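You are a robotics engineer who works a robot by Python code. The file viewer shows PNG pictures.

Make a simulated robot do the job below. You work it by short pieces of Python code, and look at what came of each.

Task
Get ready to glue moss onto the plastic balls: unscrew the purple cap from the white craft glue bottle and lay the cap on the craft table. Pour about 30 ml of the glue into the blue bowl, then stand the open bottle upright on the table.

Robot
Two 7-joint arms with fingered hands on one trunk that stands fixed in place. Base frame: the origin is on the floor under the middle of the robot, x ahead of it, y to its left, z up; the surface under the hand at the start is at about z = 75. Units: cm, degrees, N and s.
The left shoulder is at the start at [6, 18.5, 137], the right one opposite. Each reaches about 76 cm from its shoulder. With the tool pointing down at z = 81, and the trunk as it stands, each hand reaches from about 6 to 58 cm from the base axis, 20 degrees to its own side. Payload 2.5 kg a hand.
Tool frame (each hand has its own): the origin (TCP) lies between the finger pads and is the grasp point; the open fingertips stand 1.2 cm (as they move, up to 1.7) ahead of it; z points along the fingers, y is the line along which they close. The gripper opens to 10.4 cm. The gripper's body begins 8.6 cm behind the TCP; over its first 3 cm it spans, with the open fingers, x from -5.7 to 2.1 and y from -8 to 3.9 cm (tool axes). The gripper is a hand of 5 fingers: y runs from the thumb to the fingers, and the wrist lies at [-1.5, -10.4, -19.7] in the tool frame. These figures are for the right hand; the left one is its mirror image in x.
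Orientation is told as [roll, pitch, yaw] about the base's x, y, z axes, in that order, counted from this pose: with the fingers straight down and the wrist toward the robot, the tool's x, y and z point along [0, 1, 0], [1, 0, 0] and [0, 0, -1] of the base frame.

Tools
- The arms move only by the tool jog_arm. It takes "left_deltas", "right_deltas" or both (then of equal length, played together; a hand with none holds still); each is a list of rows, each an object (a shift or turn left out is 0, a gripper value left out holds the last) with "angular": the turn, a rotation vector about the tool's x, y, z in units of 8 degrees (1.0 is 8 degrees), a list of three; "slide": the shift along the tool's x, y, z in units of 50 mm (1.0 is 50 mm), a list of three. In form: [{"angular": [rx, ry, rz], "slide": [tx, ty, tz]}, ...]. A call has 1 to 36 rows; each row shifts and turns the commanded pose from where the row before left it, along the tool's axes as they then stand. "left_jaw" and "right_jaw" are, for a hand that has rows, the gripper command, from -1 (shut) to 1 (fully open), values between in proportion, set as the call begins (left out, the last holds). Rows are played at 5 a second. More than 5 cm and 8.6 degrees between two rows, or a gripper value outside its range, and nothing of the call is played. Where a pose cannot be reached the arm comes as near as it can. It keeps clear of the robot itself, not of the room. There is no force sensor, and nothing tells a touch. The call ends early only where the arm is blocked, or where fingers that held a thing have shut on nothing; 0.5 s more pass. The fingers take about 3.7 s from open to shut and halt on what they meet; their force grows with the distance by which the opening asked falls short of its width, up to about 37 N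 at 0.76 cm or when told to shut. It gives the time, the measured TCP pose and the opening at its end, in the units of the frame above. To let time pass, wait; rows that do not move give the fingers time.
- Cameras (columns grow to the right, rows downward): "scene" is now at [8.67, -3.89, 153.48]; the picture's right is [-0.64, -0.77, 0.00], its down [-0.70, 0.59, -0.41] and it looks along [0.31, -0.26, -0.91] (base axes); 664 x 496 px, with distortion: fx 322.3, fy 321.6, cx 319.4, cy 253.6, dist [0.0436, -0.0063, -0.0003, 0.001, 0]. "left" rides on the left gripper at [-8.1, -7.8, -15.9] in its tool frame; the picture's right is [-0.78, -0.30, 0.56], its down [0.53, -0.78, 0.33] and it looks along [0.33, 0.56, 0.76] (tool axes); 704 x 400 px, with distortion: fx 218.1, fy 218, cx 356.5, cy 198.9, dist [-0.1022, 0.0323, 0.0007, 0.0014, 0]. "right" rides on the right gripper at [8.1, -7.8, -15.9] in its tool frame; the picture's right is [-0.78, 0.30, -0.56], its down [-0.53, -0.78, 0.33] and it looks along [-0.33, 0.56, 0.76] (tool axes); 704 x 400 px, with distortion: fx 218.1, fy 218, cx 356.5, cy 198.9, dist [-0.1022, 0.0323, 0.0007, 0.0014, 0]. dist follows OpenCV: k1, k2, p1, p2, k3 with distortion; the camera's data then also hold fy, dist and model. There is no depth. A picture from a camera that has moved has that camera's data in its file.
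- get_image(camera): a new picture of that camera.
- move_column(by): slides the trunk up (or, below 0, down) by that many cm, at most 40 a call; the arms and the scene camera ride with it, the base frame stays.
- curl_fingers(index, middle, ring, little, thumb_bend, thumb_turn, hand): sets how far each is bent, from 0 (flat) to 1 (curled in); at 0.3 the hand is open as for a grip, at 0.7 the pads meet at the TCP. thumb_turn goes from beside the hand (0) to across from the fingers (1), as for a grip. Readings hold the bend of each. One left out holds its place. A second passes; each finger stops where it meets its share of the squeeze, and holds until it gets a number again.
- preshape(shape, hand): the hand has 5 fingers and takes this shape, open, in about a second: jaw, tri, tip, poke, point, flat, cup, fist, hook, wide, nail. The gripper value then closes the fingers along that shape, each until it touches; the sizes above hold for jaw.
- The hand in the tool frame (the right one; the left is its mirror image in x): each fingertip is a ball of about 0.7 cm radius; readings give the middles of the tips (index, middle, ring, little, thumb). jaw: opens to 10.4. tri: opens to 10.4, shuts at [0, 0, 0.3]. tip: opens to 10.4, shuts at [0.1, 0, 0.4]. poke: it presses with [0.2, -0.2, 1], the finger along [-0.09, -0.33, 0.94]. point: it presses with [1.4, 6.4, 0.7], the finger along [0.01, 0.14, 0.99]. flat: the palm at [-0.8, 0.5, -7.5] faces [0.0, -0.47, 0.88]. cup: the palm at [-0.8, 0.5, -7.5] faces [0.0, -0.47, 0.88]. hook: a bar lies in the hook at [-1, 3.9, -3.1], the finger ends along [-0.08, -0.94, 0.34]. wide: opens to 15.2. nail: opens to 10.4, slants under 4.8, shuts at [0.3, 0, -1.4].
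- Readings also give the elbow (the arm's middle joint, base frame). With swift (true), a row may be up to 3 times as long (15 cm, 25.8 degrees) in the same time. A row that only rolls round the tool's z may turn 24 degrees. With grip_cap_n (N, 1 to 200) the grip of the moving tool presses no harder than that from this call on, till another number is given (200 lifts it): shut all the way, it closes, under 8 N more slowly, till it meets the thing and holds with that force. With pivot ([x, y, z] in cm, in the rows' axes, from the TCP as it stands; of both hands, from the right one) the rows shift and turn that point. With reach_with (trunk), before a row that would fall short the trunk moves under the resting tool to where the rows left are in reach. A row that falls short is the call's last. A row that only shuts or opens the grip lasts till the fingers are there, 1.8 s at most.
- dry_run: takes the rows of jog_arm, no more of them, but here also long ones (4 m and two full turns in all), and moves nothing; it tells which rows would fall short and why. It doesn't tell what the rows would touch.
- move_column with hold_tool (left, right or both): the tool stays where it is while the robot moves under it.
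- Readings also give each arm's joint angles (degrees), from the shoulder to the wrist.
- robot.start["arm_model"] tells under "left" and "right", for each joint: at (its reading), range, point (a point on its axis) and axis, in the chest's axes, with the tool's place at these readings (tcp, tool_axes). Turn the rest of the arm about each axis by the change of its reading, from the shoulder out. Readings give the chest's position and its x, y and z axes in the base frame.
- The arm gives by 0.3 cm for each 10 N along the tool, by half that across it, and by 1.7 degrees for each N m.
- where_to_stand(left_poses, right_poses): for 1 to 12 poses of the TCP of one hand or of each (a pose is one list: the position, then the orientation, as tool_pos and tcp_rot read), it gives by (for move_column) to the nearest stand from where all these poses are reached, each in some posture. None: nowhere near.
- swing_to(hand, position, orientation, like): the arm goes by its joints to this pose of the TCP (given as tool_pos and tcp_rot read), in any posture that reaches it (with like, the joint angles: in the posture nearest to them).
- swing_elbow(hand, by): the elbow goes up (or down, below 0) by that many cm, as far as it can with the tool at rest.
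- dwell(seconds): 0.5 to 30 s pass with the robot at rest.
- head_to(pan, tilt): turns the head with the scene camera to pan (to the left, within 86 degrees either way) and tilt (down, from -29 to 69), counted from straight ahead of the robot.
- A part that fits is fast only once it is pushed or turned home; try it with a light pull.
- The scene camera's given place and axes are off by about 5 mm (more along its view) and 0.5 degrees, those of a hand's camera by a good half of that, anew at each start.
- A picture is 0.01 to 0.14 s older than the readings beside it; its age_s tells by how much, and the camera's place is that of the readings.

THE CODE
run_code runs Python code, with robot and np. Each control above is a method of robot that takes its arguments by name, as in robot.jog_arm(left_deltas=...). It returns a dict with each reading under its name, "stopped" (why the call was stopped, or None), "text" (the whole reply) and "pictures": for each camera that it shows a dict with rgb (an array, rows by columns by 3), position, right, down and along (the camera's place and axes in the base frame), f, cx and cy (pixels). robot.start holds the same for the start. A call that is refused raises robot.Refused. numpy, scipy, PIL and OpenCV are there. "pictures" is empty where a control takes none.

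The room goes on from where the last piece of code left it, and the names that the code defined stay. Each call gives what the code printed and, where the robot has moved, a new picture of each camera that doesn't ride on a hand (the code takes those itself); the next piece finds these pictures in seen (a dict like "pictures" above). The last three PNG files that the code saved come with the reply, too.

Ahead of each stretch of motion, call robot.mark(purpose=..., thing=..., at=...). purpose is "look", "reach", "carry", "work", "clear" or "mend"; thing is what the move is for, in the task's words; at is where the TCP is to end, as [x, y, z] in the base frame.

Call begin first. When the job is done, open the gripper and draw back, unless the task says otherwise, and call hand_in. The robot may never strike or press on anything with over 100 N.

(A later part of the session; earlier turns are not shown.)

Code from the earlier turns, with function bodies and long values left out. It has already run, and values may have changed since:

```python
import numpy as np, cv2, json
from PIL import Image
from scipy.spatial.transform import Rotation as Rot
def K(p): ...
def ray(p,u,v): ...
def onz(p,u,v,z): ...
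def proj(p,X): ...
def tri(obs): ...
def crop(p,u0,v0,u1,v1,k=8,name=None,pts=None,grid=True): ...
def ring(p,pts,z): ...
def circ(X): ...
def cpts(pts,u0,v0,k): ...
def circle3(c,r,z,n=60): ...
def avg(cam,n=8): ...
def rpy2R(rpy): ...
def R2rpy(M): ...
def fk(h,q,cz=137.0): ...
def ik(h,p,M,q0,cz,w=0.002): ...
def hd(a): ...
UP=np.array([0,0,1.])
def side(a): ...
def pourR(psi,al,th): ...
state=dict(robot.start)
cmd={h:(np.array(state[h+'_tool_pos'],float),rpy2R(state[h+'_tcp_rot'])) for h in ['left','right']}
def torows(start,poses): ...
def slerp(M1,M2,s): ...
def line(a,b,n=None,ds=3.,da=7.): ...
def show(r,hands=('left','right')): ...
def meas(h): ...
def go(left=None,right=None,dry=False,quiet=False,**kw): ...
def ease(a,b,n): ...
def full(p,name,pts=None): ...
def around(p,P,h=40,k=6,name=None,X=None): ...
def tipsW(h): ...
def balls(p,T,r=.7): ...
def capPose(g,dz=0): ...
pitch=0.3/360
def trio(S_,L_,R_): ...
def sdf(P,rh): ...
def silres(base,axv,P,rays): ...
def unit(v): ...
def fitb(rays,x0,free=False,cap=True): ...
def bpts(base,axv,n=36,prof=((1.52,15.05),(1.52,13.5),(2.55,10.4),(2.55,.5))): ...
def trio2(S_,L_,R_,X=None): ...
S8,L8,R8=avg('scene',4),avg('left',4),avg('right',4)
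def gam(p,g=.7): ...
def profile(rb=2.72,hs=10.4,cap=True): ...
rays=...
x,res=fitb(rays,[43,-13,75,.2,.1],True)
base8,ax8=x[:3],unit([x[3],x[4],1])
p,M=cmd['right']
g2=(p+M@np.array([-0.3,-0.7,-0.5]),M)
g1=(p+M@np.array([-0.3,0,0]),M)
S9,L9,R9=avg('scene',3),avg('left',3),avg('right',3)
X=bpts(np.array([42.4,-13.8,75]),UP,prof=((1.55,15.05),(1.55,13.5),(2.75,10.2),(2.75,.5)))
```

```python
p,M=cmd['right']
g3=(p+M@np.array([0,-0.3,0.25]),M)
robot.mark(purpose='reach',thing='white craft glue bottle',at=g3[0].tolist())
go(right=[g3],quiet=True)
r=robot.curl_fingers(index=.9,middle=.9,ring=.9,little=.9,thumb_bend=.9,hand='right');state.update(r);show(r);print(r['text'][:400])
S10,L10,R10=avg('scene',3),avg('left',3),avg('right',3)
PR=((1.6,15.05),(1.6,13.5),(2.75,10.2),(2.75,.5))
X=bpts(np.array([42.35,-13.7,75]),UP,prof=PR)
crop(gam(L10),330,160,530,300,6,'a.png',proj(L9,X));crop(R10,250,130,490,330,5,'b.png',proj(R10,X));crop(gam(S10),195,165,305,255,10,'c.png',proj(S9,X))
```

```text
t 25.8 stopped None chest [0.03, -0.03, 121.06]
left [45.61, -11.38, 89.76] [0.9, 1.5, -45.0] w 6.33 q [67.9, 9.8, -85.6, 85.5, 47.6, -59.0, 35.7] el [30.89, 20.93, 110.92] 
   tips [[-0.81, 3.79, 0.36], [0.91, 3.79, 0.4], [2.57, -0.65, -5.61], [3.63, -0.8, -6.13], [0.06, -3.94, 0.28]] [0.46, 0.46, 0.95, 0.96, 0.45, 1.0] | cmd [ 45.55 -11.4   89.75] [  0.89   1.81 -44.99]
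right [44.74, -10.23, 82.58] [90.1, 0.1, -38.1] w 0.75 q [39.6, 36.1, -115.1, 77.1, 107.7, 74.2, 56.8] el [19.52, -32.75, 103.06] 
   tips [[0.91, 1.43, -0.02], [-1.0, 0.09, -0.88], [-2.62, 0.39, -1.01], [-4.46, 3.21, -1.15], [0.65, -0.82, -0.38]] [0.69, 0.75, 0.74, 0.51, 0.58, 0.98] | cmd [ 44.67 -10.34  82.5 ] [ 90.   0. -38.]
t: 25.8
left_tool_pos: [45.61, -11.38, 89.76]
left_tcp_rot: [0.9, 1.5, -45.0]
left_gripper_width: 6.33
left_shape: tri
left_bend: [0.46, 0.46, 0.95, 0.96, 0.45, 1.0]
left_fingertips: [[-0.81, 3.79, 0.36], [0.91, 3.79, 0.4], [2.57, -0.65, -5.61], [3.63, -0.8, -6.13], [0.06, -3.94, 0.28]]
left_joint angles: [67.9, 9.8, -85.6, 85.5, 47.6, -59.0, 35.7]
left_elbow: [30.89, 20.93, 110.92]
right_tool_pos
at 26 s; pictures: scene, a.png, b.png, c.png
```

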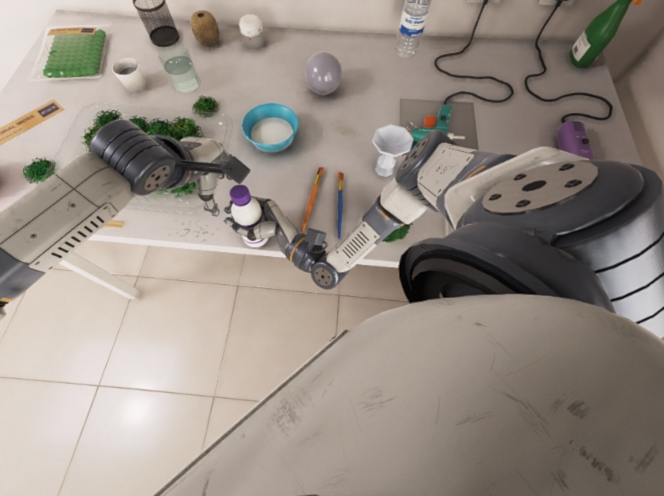

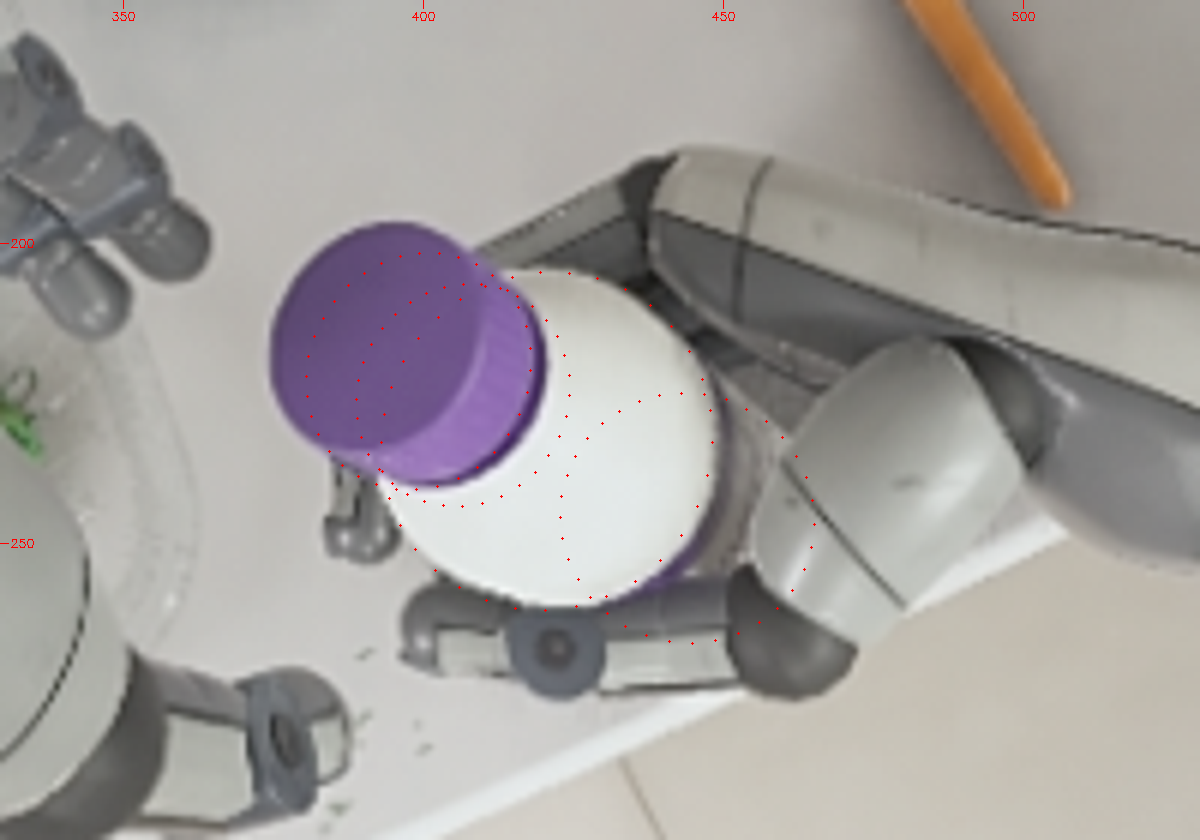

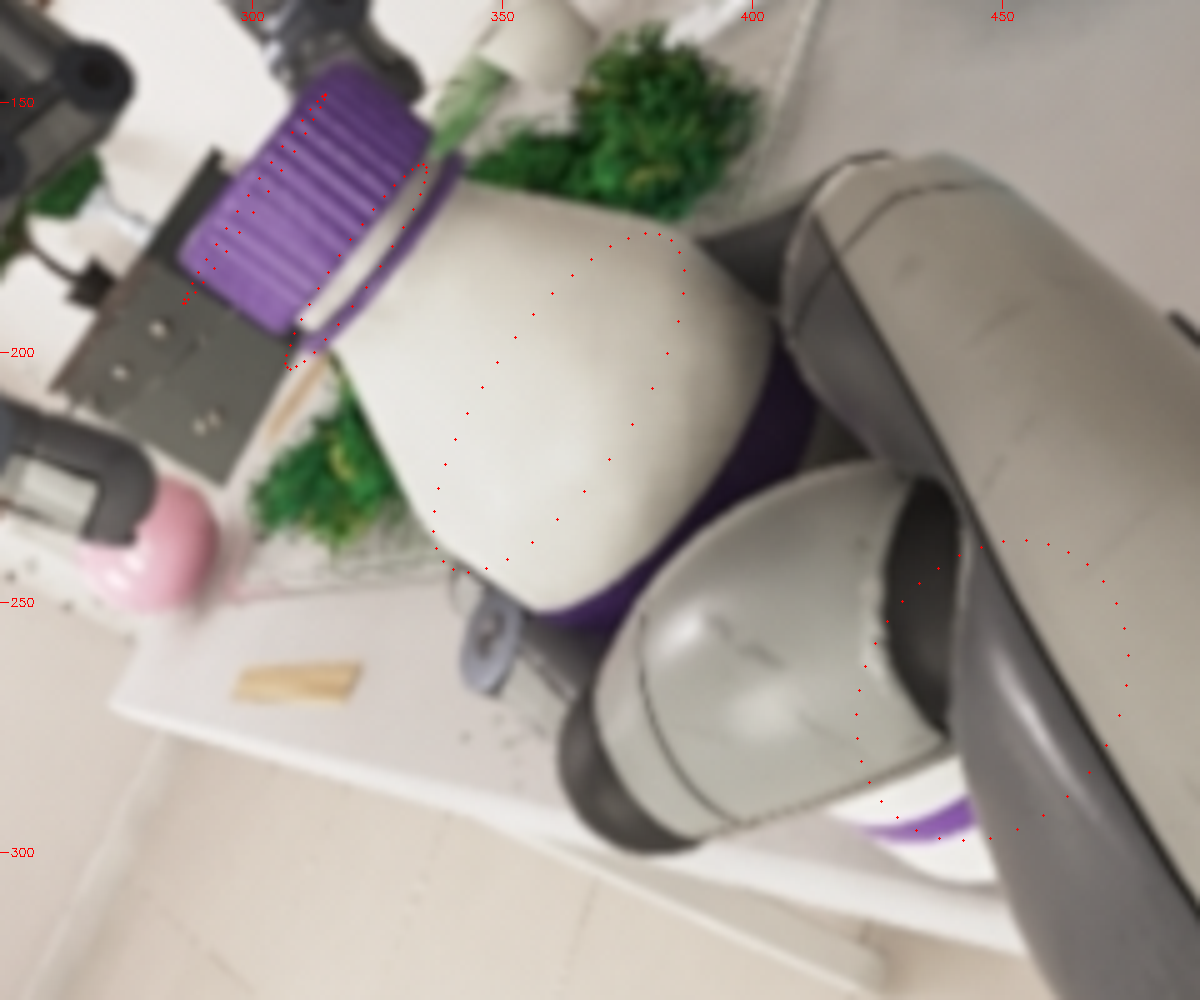

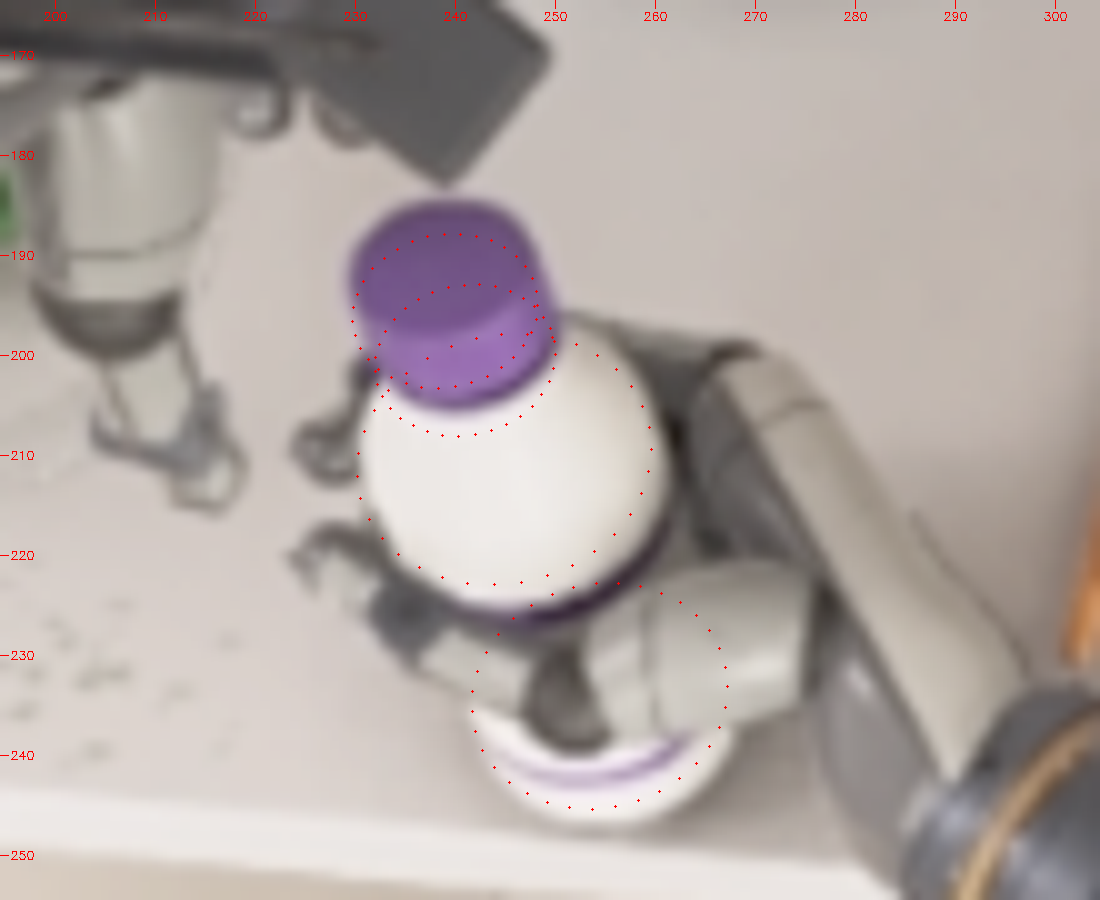

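```python
def profile(rb=2.76,hs=10.2,cap=True):
    P=[(0,0),(rb-.4,0),(rb,.5),(rb,hs-.3),(rb-.15,hs+.2),(1.45,12.85),(1.45,12.95),(1.65,12.95),(1.65,13.15),(1.45,13.15)]
    P+=[(1.45,13.45),(1.65,13.45),(1.65,14.95),(1.55,15.05),(0,15.05)] if cap else [(1.45,14.8),(0,14.8)]
    return np.array(P)
def mkrays(Rp,Lp,Sp,a,b,c):
    return [ray(Rp,*q) for q in cpts(a,250,130,5)]+[ray(Lp,*q) for q in cpts(b,330,160,6)]+[ray(Sp,q[0]-.3,q[1]+.6) for q in cpts(c,195,165,10)]
r9=mkrays(R9,L9,S9,[(480,236),(560,245),(620,253),(690,288),(345,455),(385,520),(420,575),(480,620),(560,660),(180,305),(240,210),(295,135),(350,142),(385,170),(195,362),(240,388),(880,840),(950,870)],
 [(287,385),(315,300),(400,253),(310,455),(540,279),(620,305),(700,380),(770,435),(420,555),(520,608),(660,636),(460,515)],
 [(348,300),(385,238),(450,219),(355,470),(380,550),(640,390),(668,480),(510,770),(590,804)])
r10=mkrays(R10,L9,S9,[(500,186),(580,200),(650,217),(730,270),(350,390),(390,470),(435,545),(490,585),(195,235),(250,155),(305,85),(380,85),(415,115),(205,288),(255,322),(840,818),(900,862),(960,884)],
 [(270,360),(305,270),(395,220),(295,430),(550,269),(640,298),(700,360),(760,420),(410,535),(500,595),(430,487)],
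 [(348,280),(385,215),(450,198),(357,460),(385,550),(640,375),(672,470),(475,735),(520,795),(595,826),(690,792),(730,740)])
for rr in (r9,r10):
    x,res=fitb(rr,[42.4,-13.7,75,.0,.0]);b_,a_=x[:3],unit([x[3],x[4],1]);print(x,a_.round(3).tolist(),res.std(),'tilt',np.degrees(np.arccos(a_[2])),'cap',b_+14.25*a_)
base10,ax10=b_,a_
p,M=meas('right');print('axis in tool',M.T@a_,'base',M.T@(b_-p))
```

```text
[ 42.41 -13.68  74.97   0.02   0.  ] [0.016, 0.002, 1.0] 0.17555788389806462 tilt 0.9046623147589988 cap [ 42.64 -13.66  89.22]
[ 41.55 -13.4   75.31   0.09  -0.04] [0.094, -0.04, 0.995] 0.13487840830362352 tilt 5.864018427574079 cap [ 42.89 -13.97  89.48]
axis in tool [0.99 0.1  0.03] base [-7.27 -0.54 -4.47]
at 26 s; pictures: none, as the robot has not moved
```

```python
p,M=meas('right')
axT=M.T@unit([0.085,-0.041,1]); capT=M.T@(np.array([42.78,-13.98,89.48])-p); baseT=capT-14.25*axT
print(axT,baseT)
def align(a,b):
    c=np.cross(a,b);n=np.linalg.norm(c)
    return np.eye(3) if n<1e-9 else Rot.from_rotvec(c/n*np.arctan2(n,a@b)).as_matrix()
Mr=align(side(52)@axT,UP)@side(52)
B2=np.array([44.6,-12.6])
offR=p-cmd['right'][0]
hold=(np.r_[B2,75.05]-Mr@baseT-offR,Mr)
capP=np.r_[B2,89.68];ax=UP;Tt=np.eye(3)
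n=9
pr=ease(cmd['right'],hold,5)
pr=[(a+UP*.2*np.sin(np.pi*(i+1)/5),b) for i,(a,b) in enumerate(pr)]+[hold]*(n-5)
e1=ease(cmd['left'],capPose(-112),n);e2=ease(cmd['left'],capPose(-112),5)
pl=[(e2[min(i,4)][0],e1[i][1]) for i in range(n)]
go(left=pl+[capPose(g) for g in range(-100,51,10)],dry=True)
if go(left=pl,right=pr,dry=True):
    robot.mark(purpose='reach',thing='purple cap',at=capP.tolist())
    go(left=pl,right=pr)
    S11,L11,R11=avg('scene',3),avg('left',3),avg('right',3)
    X=bpts(np.r_[B2,75.05],UP,prof=PR)
    crop(L11,310,170,470,300,6,'a.png',proj(L11,X));crop(R11,250,110,490,330,4,'b.png',proj(R11,X));crop(S11,195,165,305,255,8,'c.png',proj(S11,X))
```

```text
[1.   0.09 0.02] [-7.28 -0.52 -4.46]
left hand would fall short: row 25 (row 25: the arm would meet the robot's body; short by 0.0 cm and 9.0 degrees; no clear posture reaches the last pose from here; it does with the tool turned by [-11.0, 10.0, 0.0] degrees about the base axes; with reach_with the robot looks for a place from which the rows are in reach)
left fingertips at the last pose, as now bent (base frame): [[47.8, -10.1, 89.2], [46.4, -9.1, 89.2], [42.3, -11.5, 95.1], [41.4, -10.8, 95.6], [42.2, -15.6, 89.3]]
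every row is in reach
left fingertips at the last pose, as now bent (base frame): [[42.5, -15.9, 89.2], [44.1, -16.4, 89.2], [47.2, -12.8, 95.2], [48.3, -13.2, 95.7], [46.1, -8.9, 89.2]]
right fingertips at the last pose, as now bent (base frame): [[48.1, -10.0, 83.6], [46.7, -9.9, 81.5], [47.0, -10.3, 80.0], [49.3, -12.1, 78.3], [46.2, -8.9, 83.2]]
Traceback (most recent call last):
  File "code23", line 21, in <module>
    go(left=pl,right=pr)
    ~~^^^^^^^^^^^^^^^^^^
  File "code7", line 15, in go
    r=robot.jog_arm(**a,**kw);state.update(r)
Refused: row 4 steps farther than a row can; nothing moved
at 26 s; pictures: scene
```

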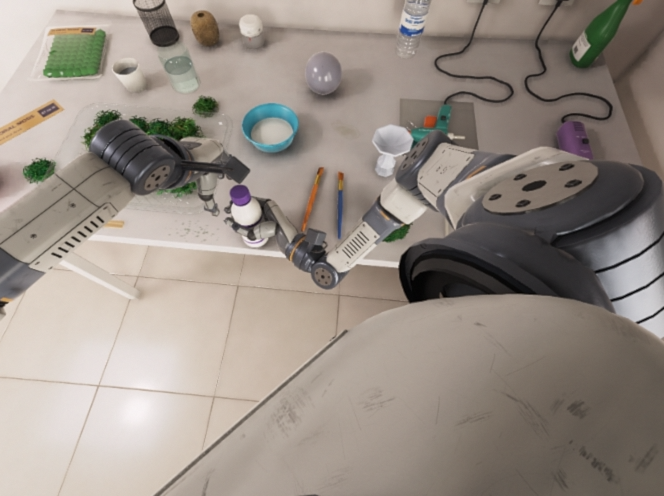

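```python
n=11
pr=pr[:5]+[hold]*(n-5)
e1=ease(cmd['left'],capPose(-112),n)
pl=[(e2[min(i,4)][0],e1[i][1]) for i in range(n)]
go(left=pl,right=pr)
S11,L11,R11=avg('scene',3),avg('left',3),avg('right',3)
X=bpts(np.r_[B2,75.05],UP,prof=PR)
crop(L11,310,170,470,300,6,'a.png',proj(L11,X));crop(R11,250,110,490,330,4,'b.png',proj(R11,X));crop(S11,195,165,305,255,8,'c.png',proj(S11,X))
```

```text
t 28.4 stopped None chest [0.03, -0.03, 121.02]
left [44.58, -12.53, 89.63] [0.0, 0.0, -112.0] w 6.33 q [70.6, -4.0, -79.4, 45.5, 102.8, -70.0, -71.3] el [31.68, 14.68, 112.54] 
   tips [[-0.81, 3.79, 0.36], [0.91, 3.79, 0.4], [2.57, -0.65, -5.61], [3.63, -0.8, -6.13], [0.06, -3.94, 0.28]] [0.46, 0.46, 0.95, 0.96, 0.45, 1.0] | cmd [ 44.6  -12.6   89.68] [   0.    0. -112.]
right [46.9, -9.01, 82.57] [91.4, -4.8, -37.9] w 0.78 q [39.3, 30.5, -113.6, 67.4, 105.8, 74.4, 58.3] el [20.72, -30.57, 101.56] 
   tips [[0.91, 1.43, -0.02], [-1.02, -0.03, -0.98], [-2.61, 0.22, -1.09], [-4.42, 3.24, -1.08], [0.69, -0.78, -0.55]] [0.7, 0.76, 0.74, 0.52, 0.58, 0.98] | cmd [47.07 -9.24 82.36] [ 91.26  -5.17 -38.06]
at 28 s; pictures: scene, a.png, b.png, c.png
```

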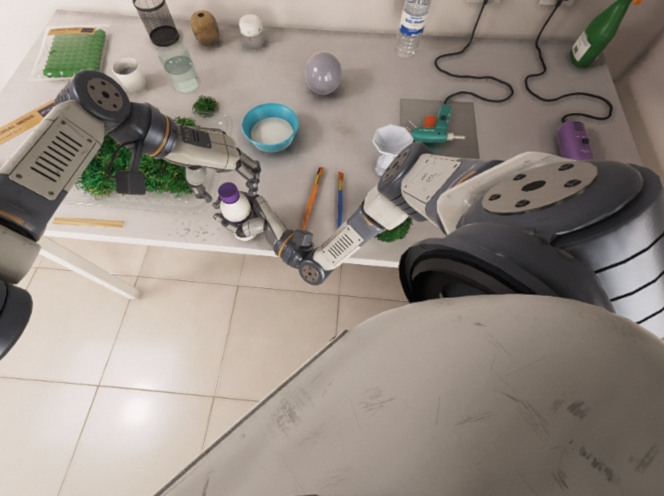

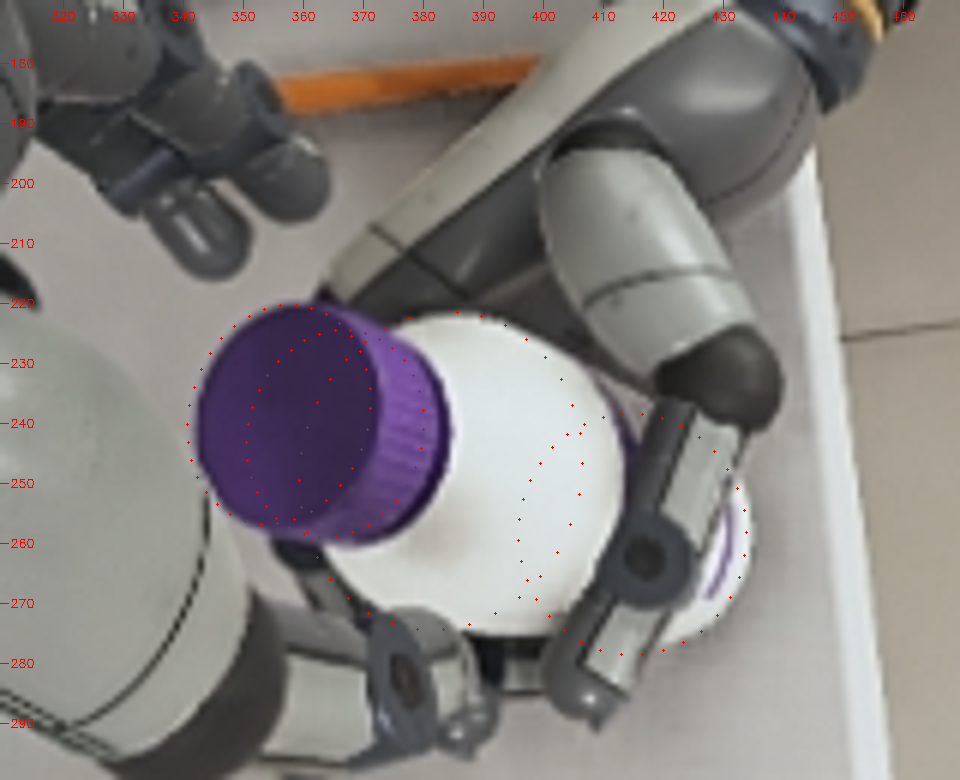

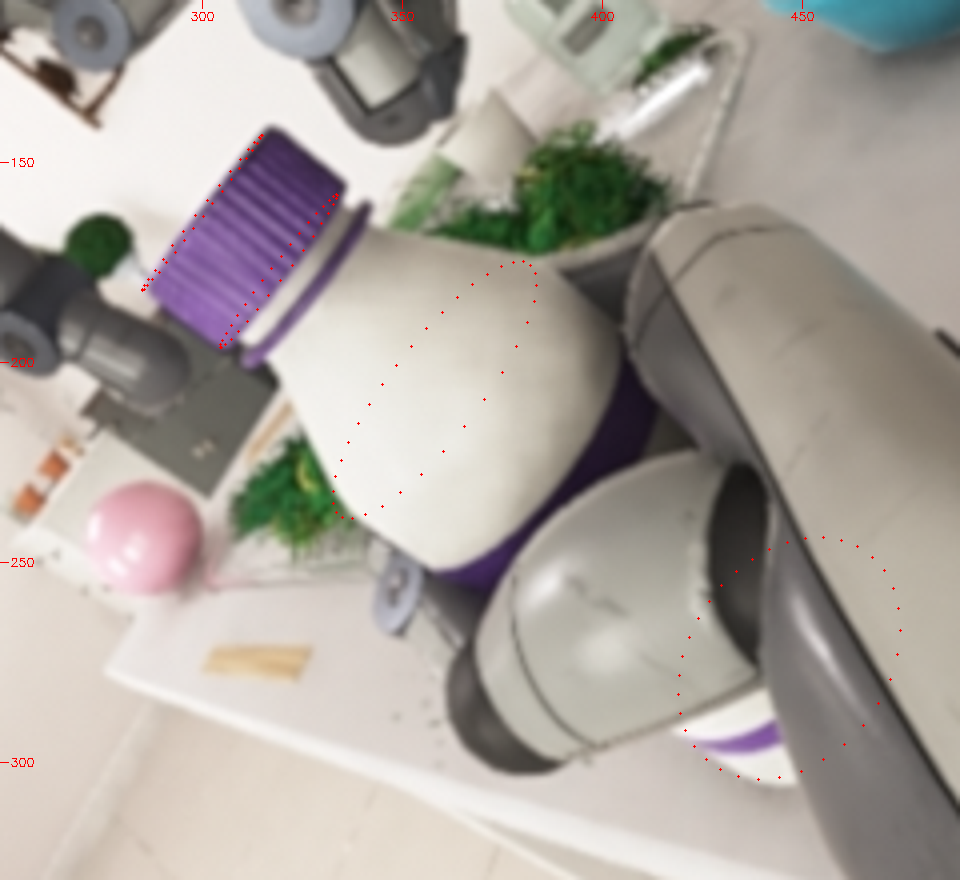

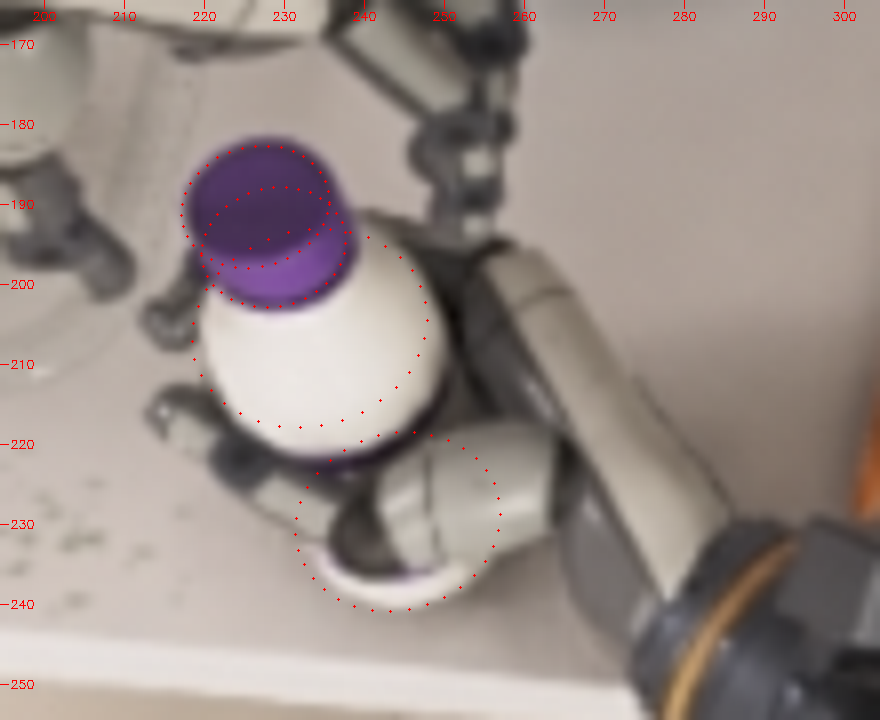

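```python
capP=np.array([44.55,-12.66,89.7])
robot.mark(purpose='work',thing='purple cap',at=capP.tolist())
go(left=[capPose(-112)],left_jaw=-1)
def snap(n=2): return avg('scene',n),avg('left',n),avg('right',n)
def trio2(S_,L_,R_,X=None):
    f=lambda p: None if X is None else proj(p,X)
    return np.hstack([crop(L_,310,160,460,310,4,pts=f(L_)),crop(R_,265,115,465,315,3,pts=f(R_)),crop(S_,185,160,285,260,6,pts=f(S_))])
A=snap()
go(left=[capPose(g,(g+112)*pitch*.5) for g in [-107,-100,-92,-84,-76,-68,-61,-56]])
Bq=snap()
Image.fromarray(np.vstack([trio2(*A),trio2(*Bq)])).save('a.png')
```

```text
t 30.7 stopped None chest [0.03, -0.03, 121.03]
left [44.55, -12.52, 89.6] [0.0, 0.0, -111.9] w 2.18 q [70.6, -3.9, -79.4, 45.6, 102.8, -69.9, -71.2] el [31.68, 14.68, 112.54] 
   tips [[-0.9, 1.57, 0.38], [0.93, 1.9, 0.28], [2.52, -0.72, -5.97], [3.65, -0.74, -6.63], [-0.01, -2.24, 0.29]] [0.63, 0.62, 0.98, 0.99, 0.58, 1.0] | cmd [ 44.55 -12.66  89.7 ] [   0.    0. -112.]
right [46.93, -9.04, 82.59] [91.4, -4.7, -37.9] w 0.78 q [39.4, 30.5, -113.6, 67.4, 105.8, 74.3, 58.5] el [20.72, -30.57, 101.56] 
   tips [[0.91, 1.43, -0.02], [-1.02, -0.03, -0.98], [-2.61, 0.22, -1.09], [-4.42, 3.24, -1.08], [0.69, -0.78, -0.55]] [0.69, 0.76, 0.74, 0.52, 0.58, 0.98] | cmd [47.07 -9.24 82.36] [ 91.26  -5.17 -38.06]
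t 32.9 stopped None chest [-0.02, 0.03, 121.08]
left [44.44, -13.09, 89.59] [-0.4, -0.9, -56.6] w 1.46 q [73.6, 9.9, -93.9, 84.1, 58.8, -46.6, 26.6] el [31.85, 20.93, 113.46] 
   tips [[-0.53, 0.89, 0.06], [1.14, 0.74, -0.09], [2.56, -0.42, -6.58], [3.72, -0.53, -7.12], [-1.55, 0.96, -1.12]] [0.71, 0.71, 1.0, 1.0, 0.75, 0.95] | cmd [ 44.55 -12.66  89.72] [  0.   0. -56.]
right [46.99, -8.35, 82.64] [90.6, -5.6, -37.2] w 0.7 q [39.8, 30.3, -113.8, 68.1, 105.7, 73.7, 56.5] el [20.78, -30.55, 102.21] 
   tips [[0.98, 1.34, -0.33], [-0.96, -0.52, -1.44], [-2.62, -0.5, -1.57], [-4.52, 3.22, -1.1], [0.31, -0.84, -0.59]] [0.7, 0.79, 0.77, 0.52, 0.58, 0.99] | cmd [47.07 -9.24 82.36] [ 91.26  -5.17 -38.06]
at 33 s; pictures: scene, a.png
```

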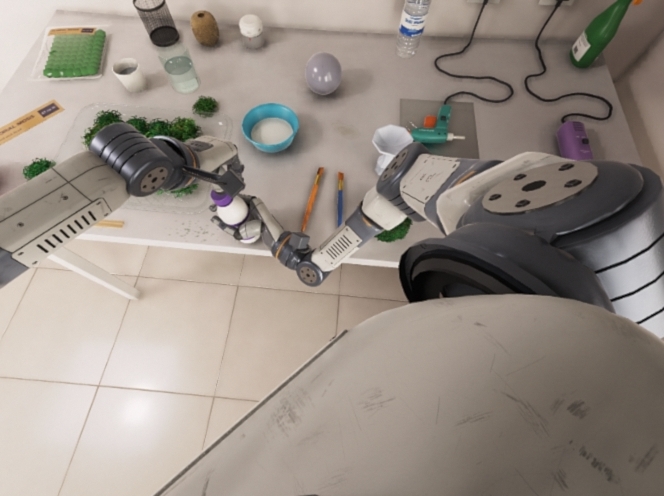

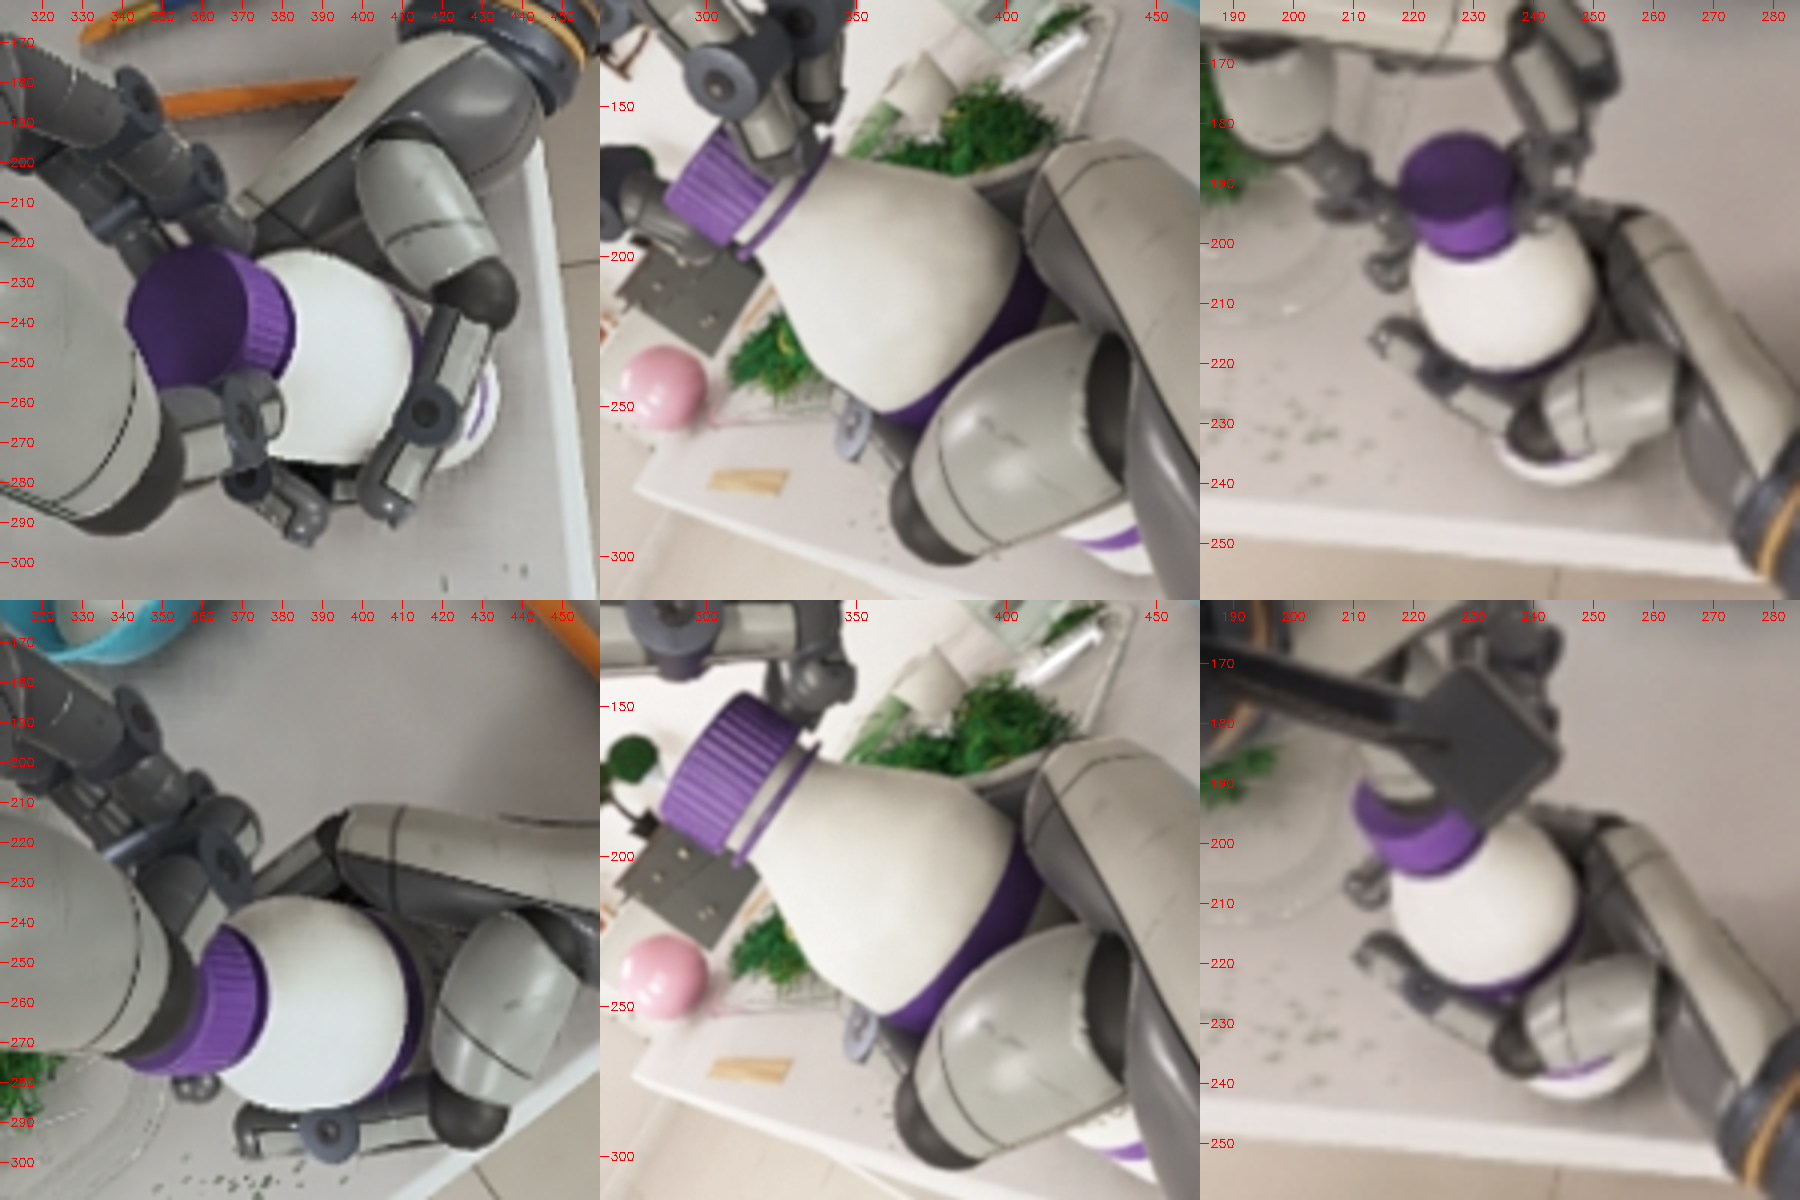

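```python
robot.mark(purpose='mend',thing='purple cap',at=capPose(-56,1.5)[0].tolist())
p,M=cmd['left']
u1=(p+UP*.5+M[:,1]*.8,M);u2=(p+UP*1.5+M[:,1]*.8,M)
go(left=[u1,u2,u2,u2,u2,u2,capPose(-56,1.5)],left_jaw=0.1)
C12=snap(6)
Image.fromarray(np.vstack([trio2(S11,L11,R11,X),trio2(*C12,X)])).save('a.png')
Image.fromarray(np.hstack([crop(R11,275,130,355,215,10),crop(C12[2],275,130,355,215,10)])).save('b.png')
```

```text
t 35.1 stopped None chest [-0.06, 0.06, 121.05]
left [44.64, -12.67, 90.99] [0.0, -0.4, -55.7] w 5.69 q [76.3, 10.7, -94.0, 86.0, 60.1, -48.3, 28.1] el [31.95, 21.48, 114.22] 
   tips [[-0.85, 3.49, 0.44], [0.9, 3.48, 0.38], [2.47, -0.67, -5.53], [3.58, -0.73, -6.21], [0.0, -3.75, 0.26]] [0.48, 0.48, 0.95, 0.96, 0.49, 1.0] | cmd [ 44.55 -12.66  91.2 ] [  0.   0. -56.]
right [47.08, -9.16, 82.55] [91.6, -5.2, -38.3] w 0.7 q [39.3, 30.3, -113.5, 67.1, 105.8, 74.6, 58.1] el [20.91, -30.68, 101.86] 
   tips [[0.99, 1.33, -0.09], [-1.02, -0.61, -1.47], [-2.58, -0.64, -1.77], [-4.5, 3.0, -1.06], [0.35, -0.69, -0.7]] [0.7, 0.79, 0.78, 0.52, 0.58, 0.99] | cmd [47.07 -9.24 82.36] [ 91.26  -5.17 -38.06]
at 35 s; pictures: scene, a.png, b.png
```

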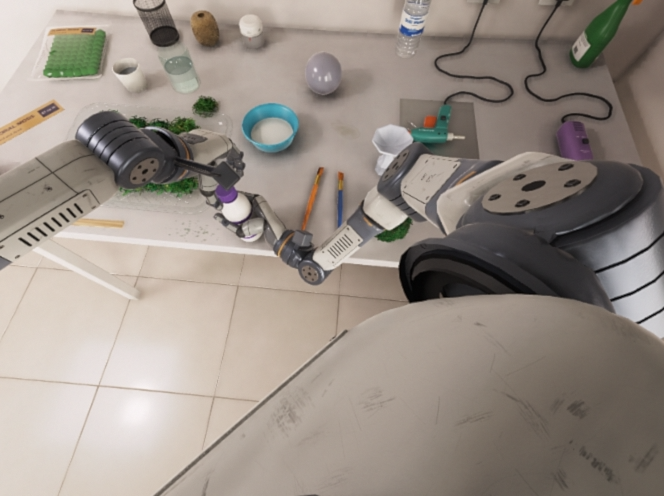

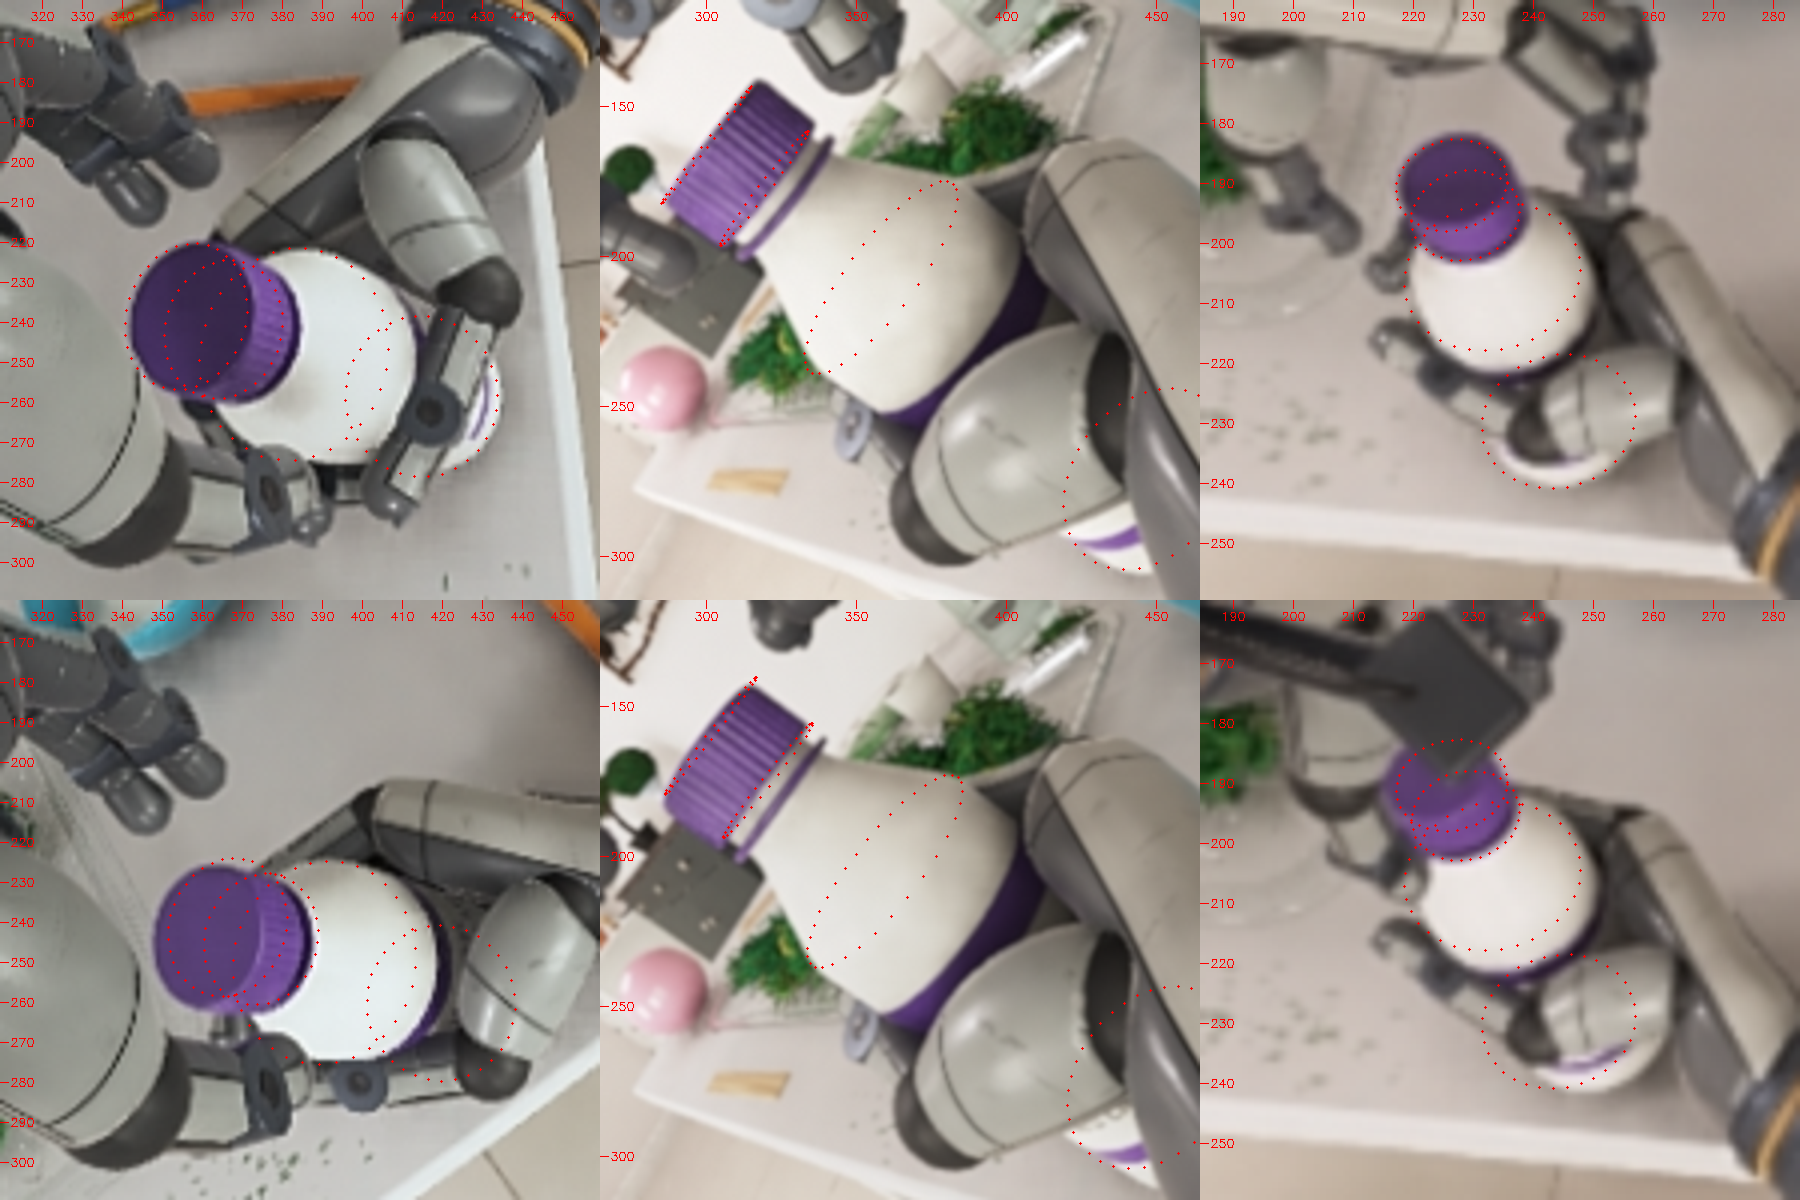

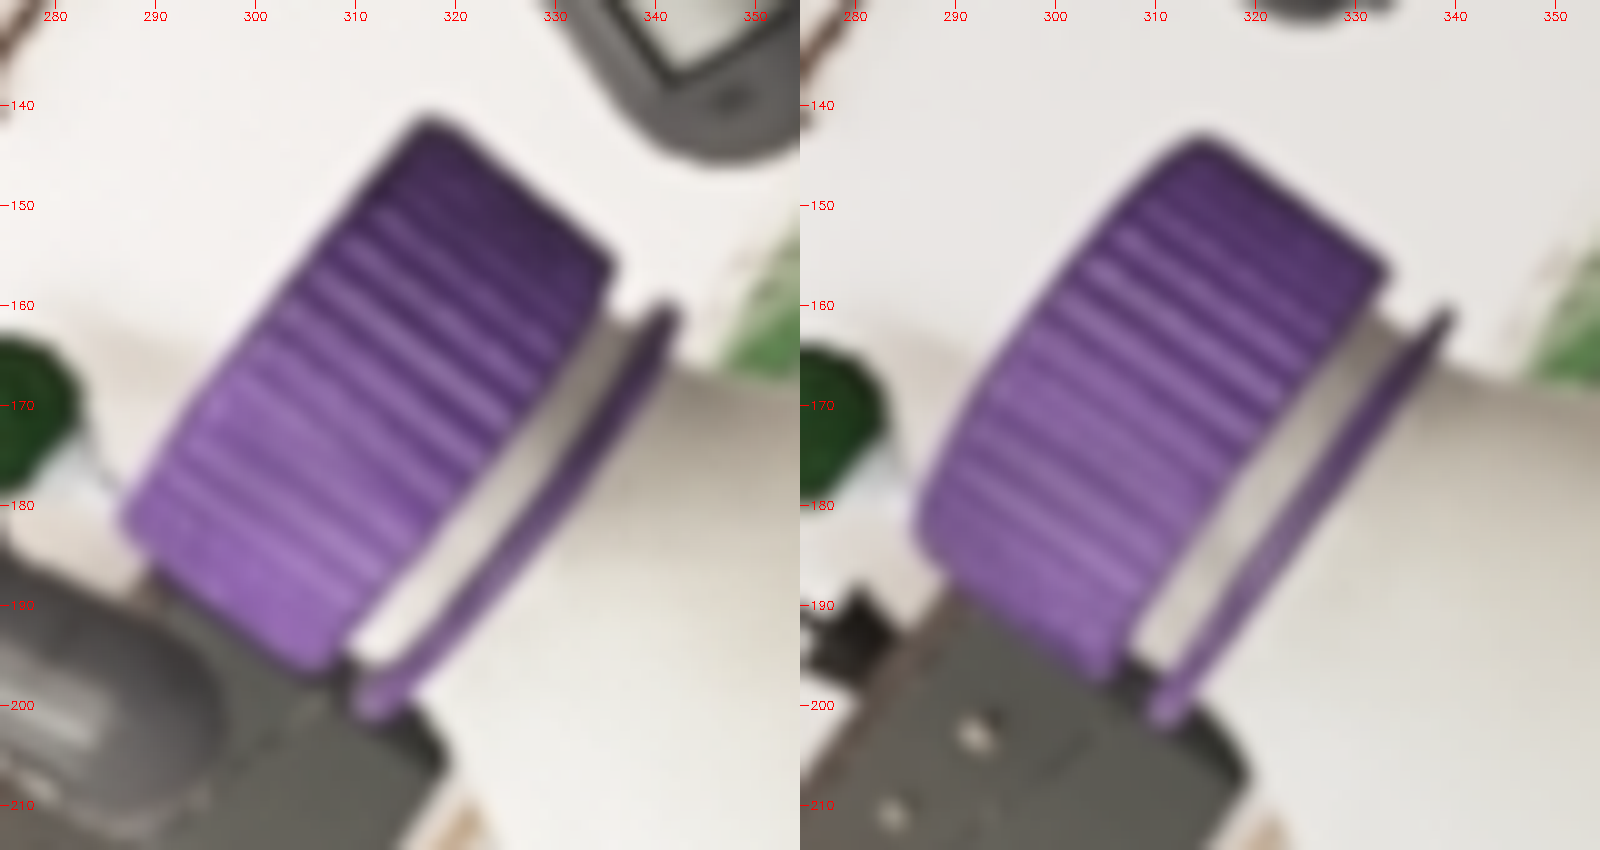

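```python
S12,L12,R12=C12
crop(gam(L12),330,160,530,300,6,'a.png');crop(R12,250,130,490,330,5,'b.png');crop(gam(S12),195,165,305,255,10,'c.png')
```

```text
at 35 s; pictures: a.png, b.png, c.png
```

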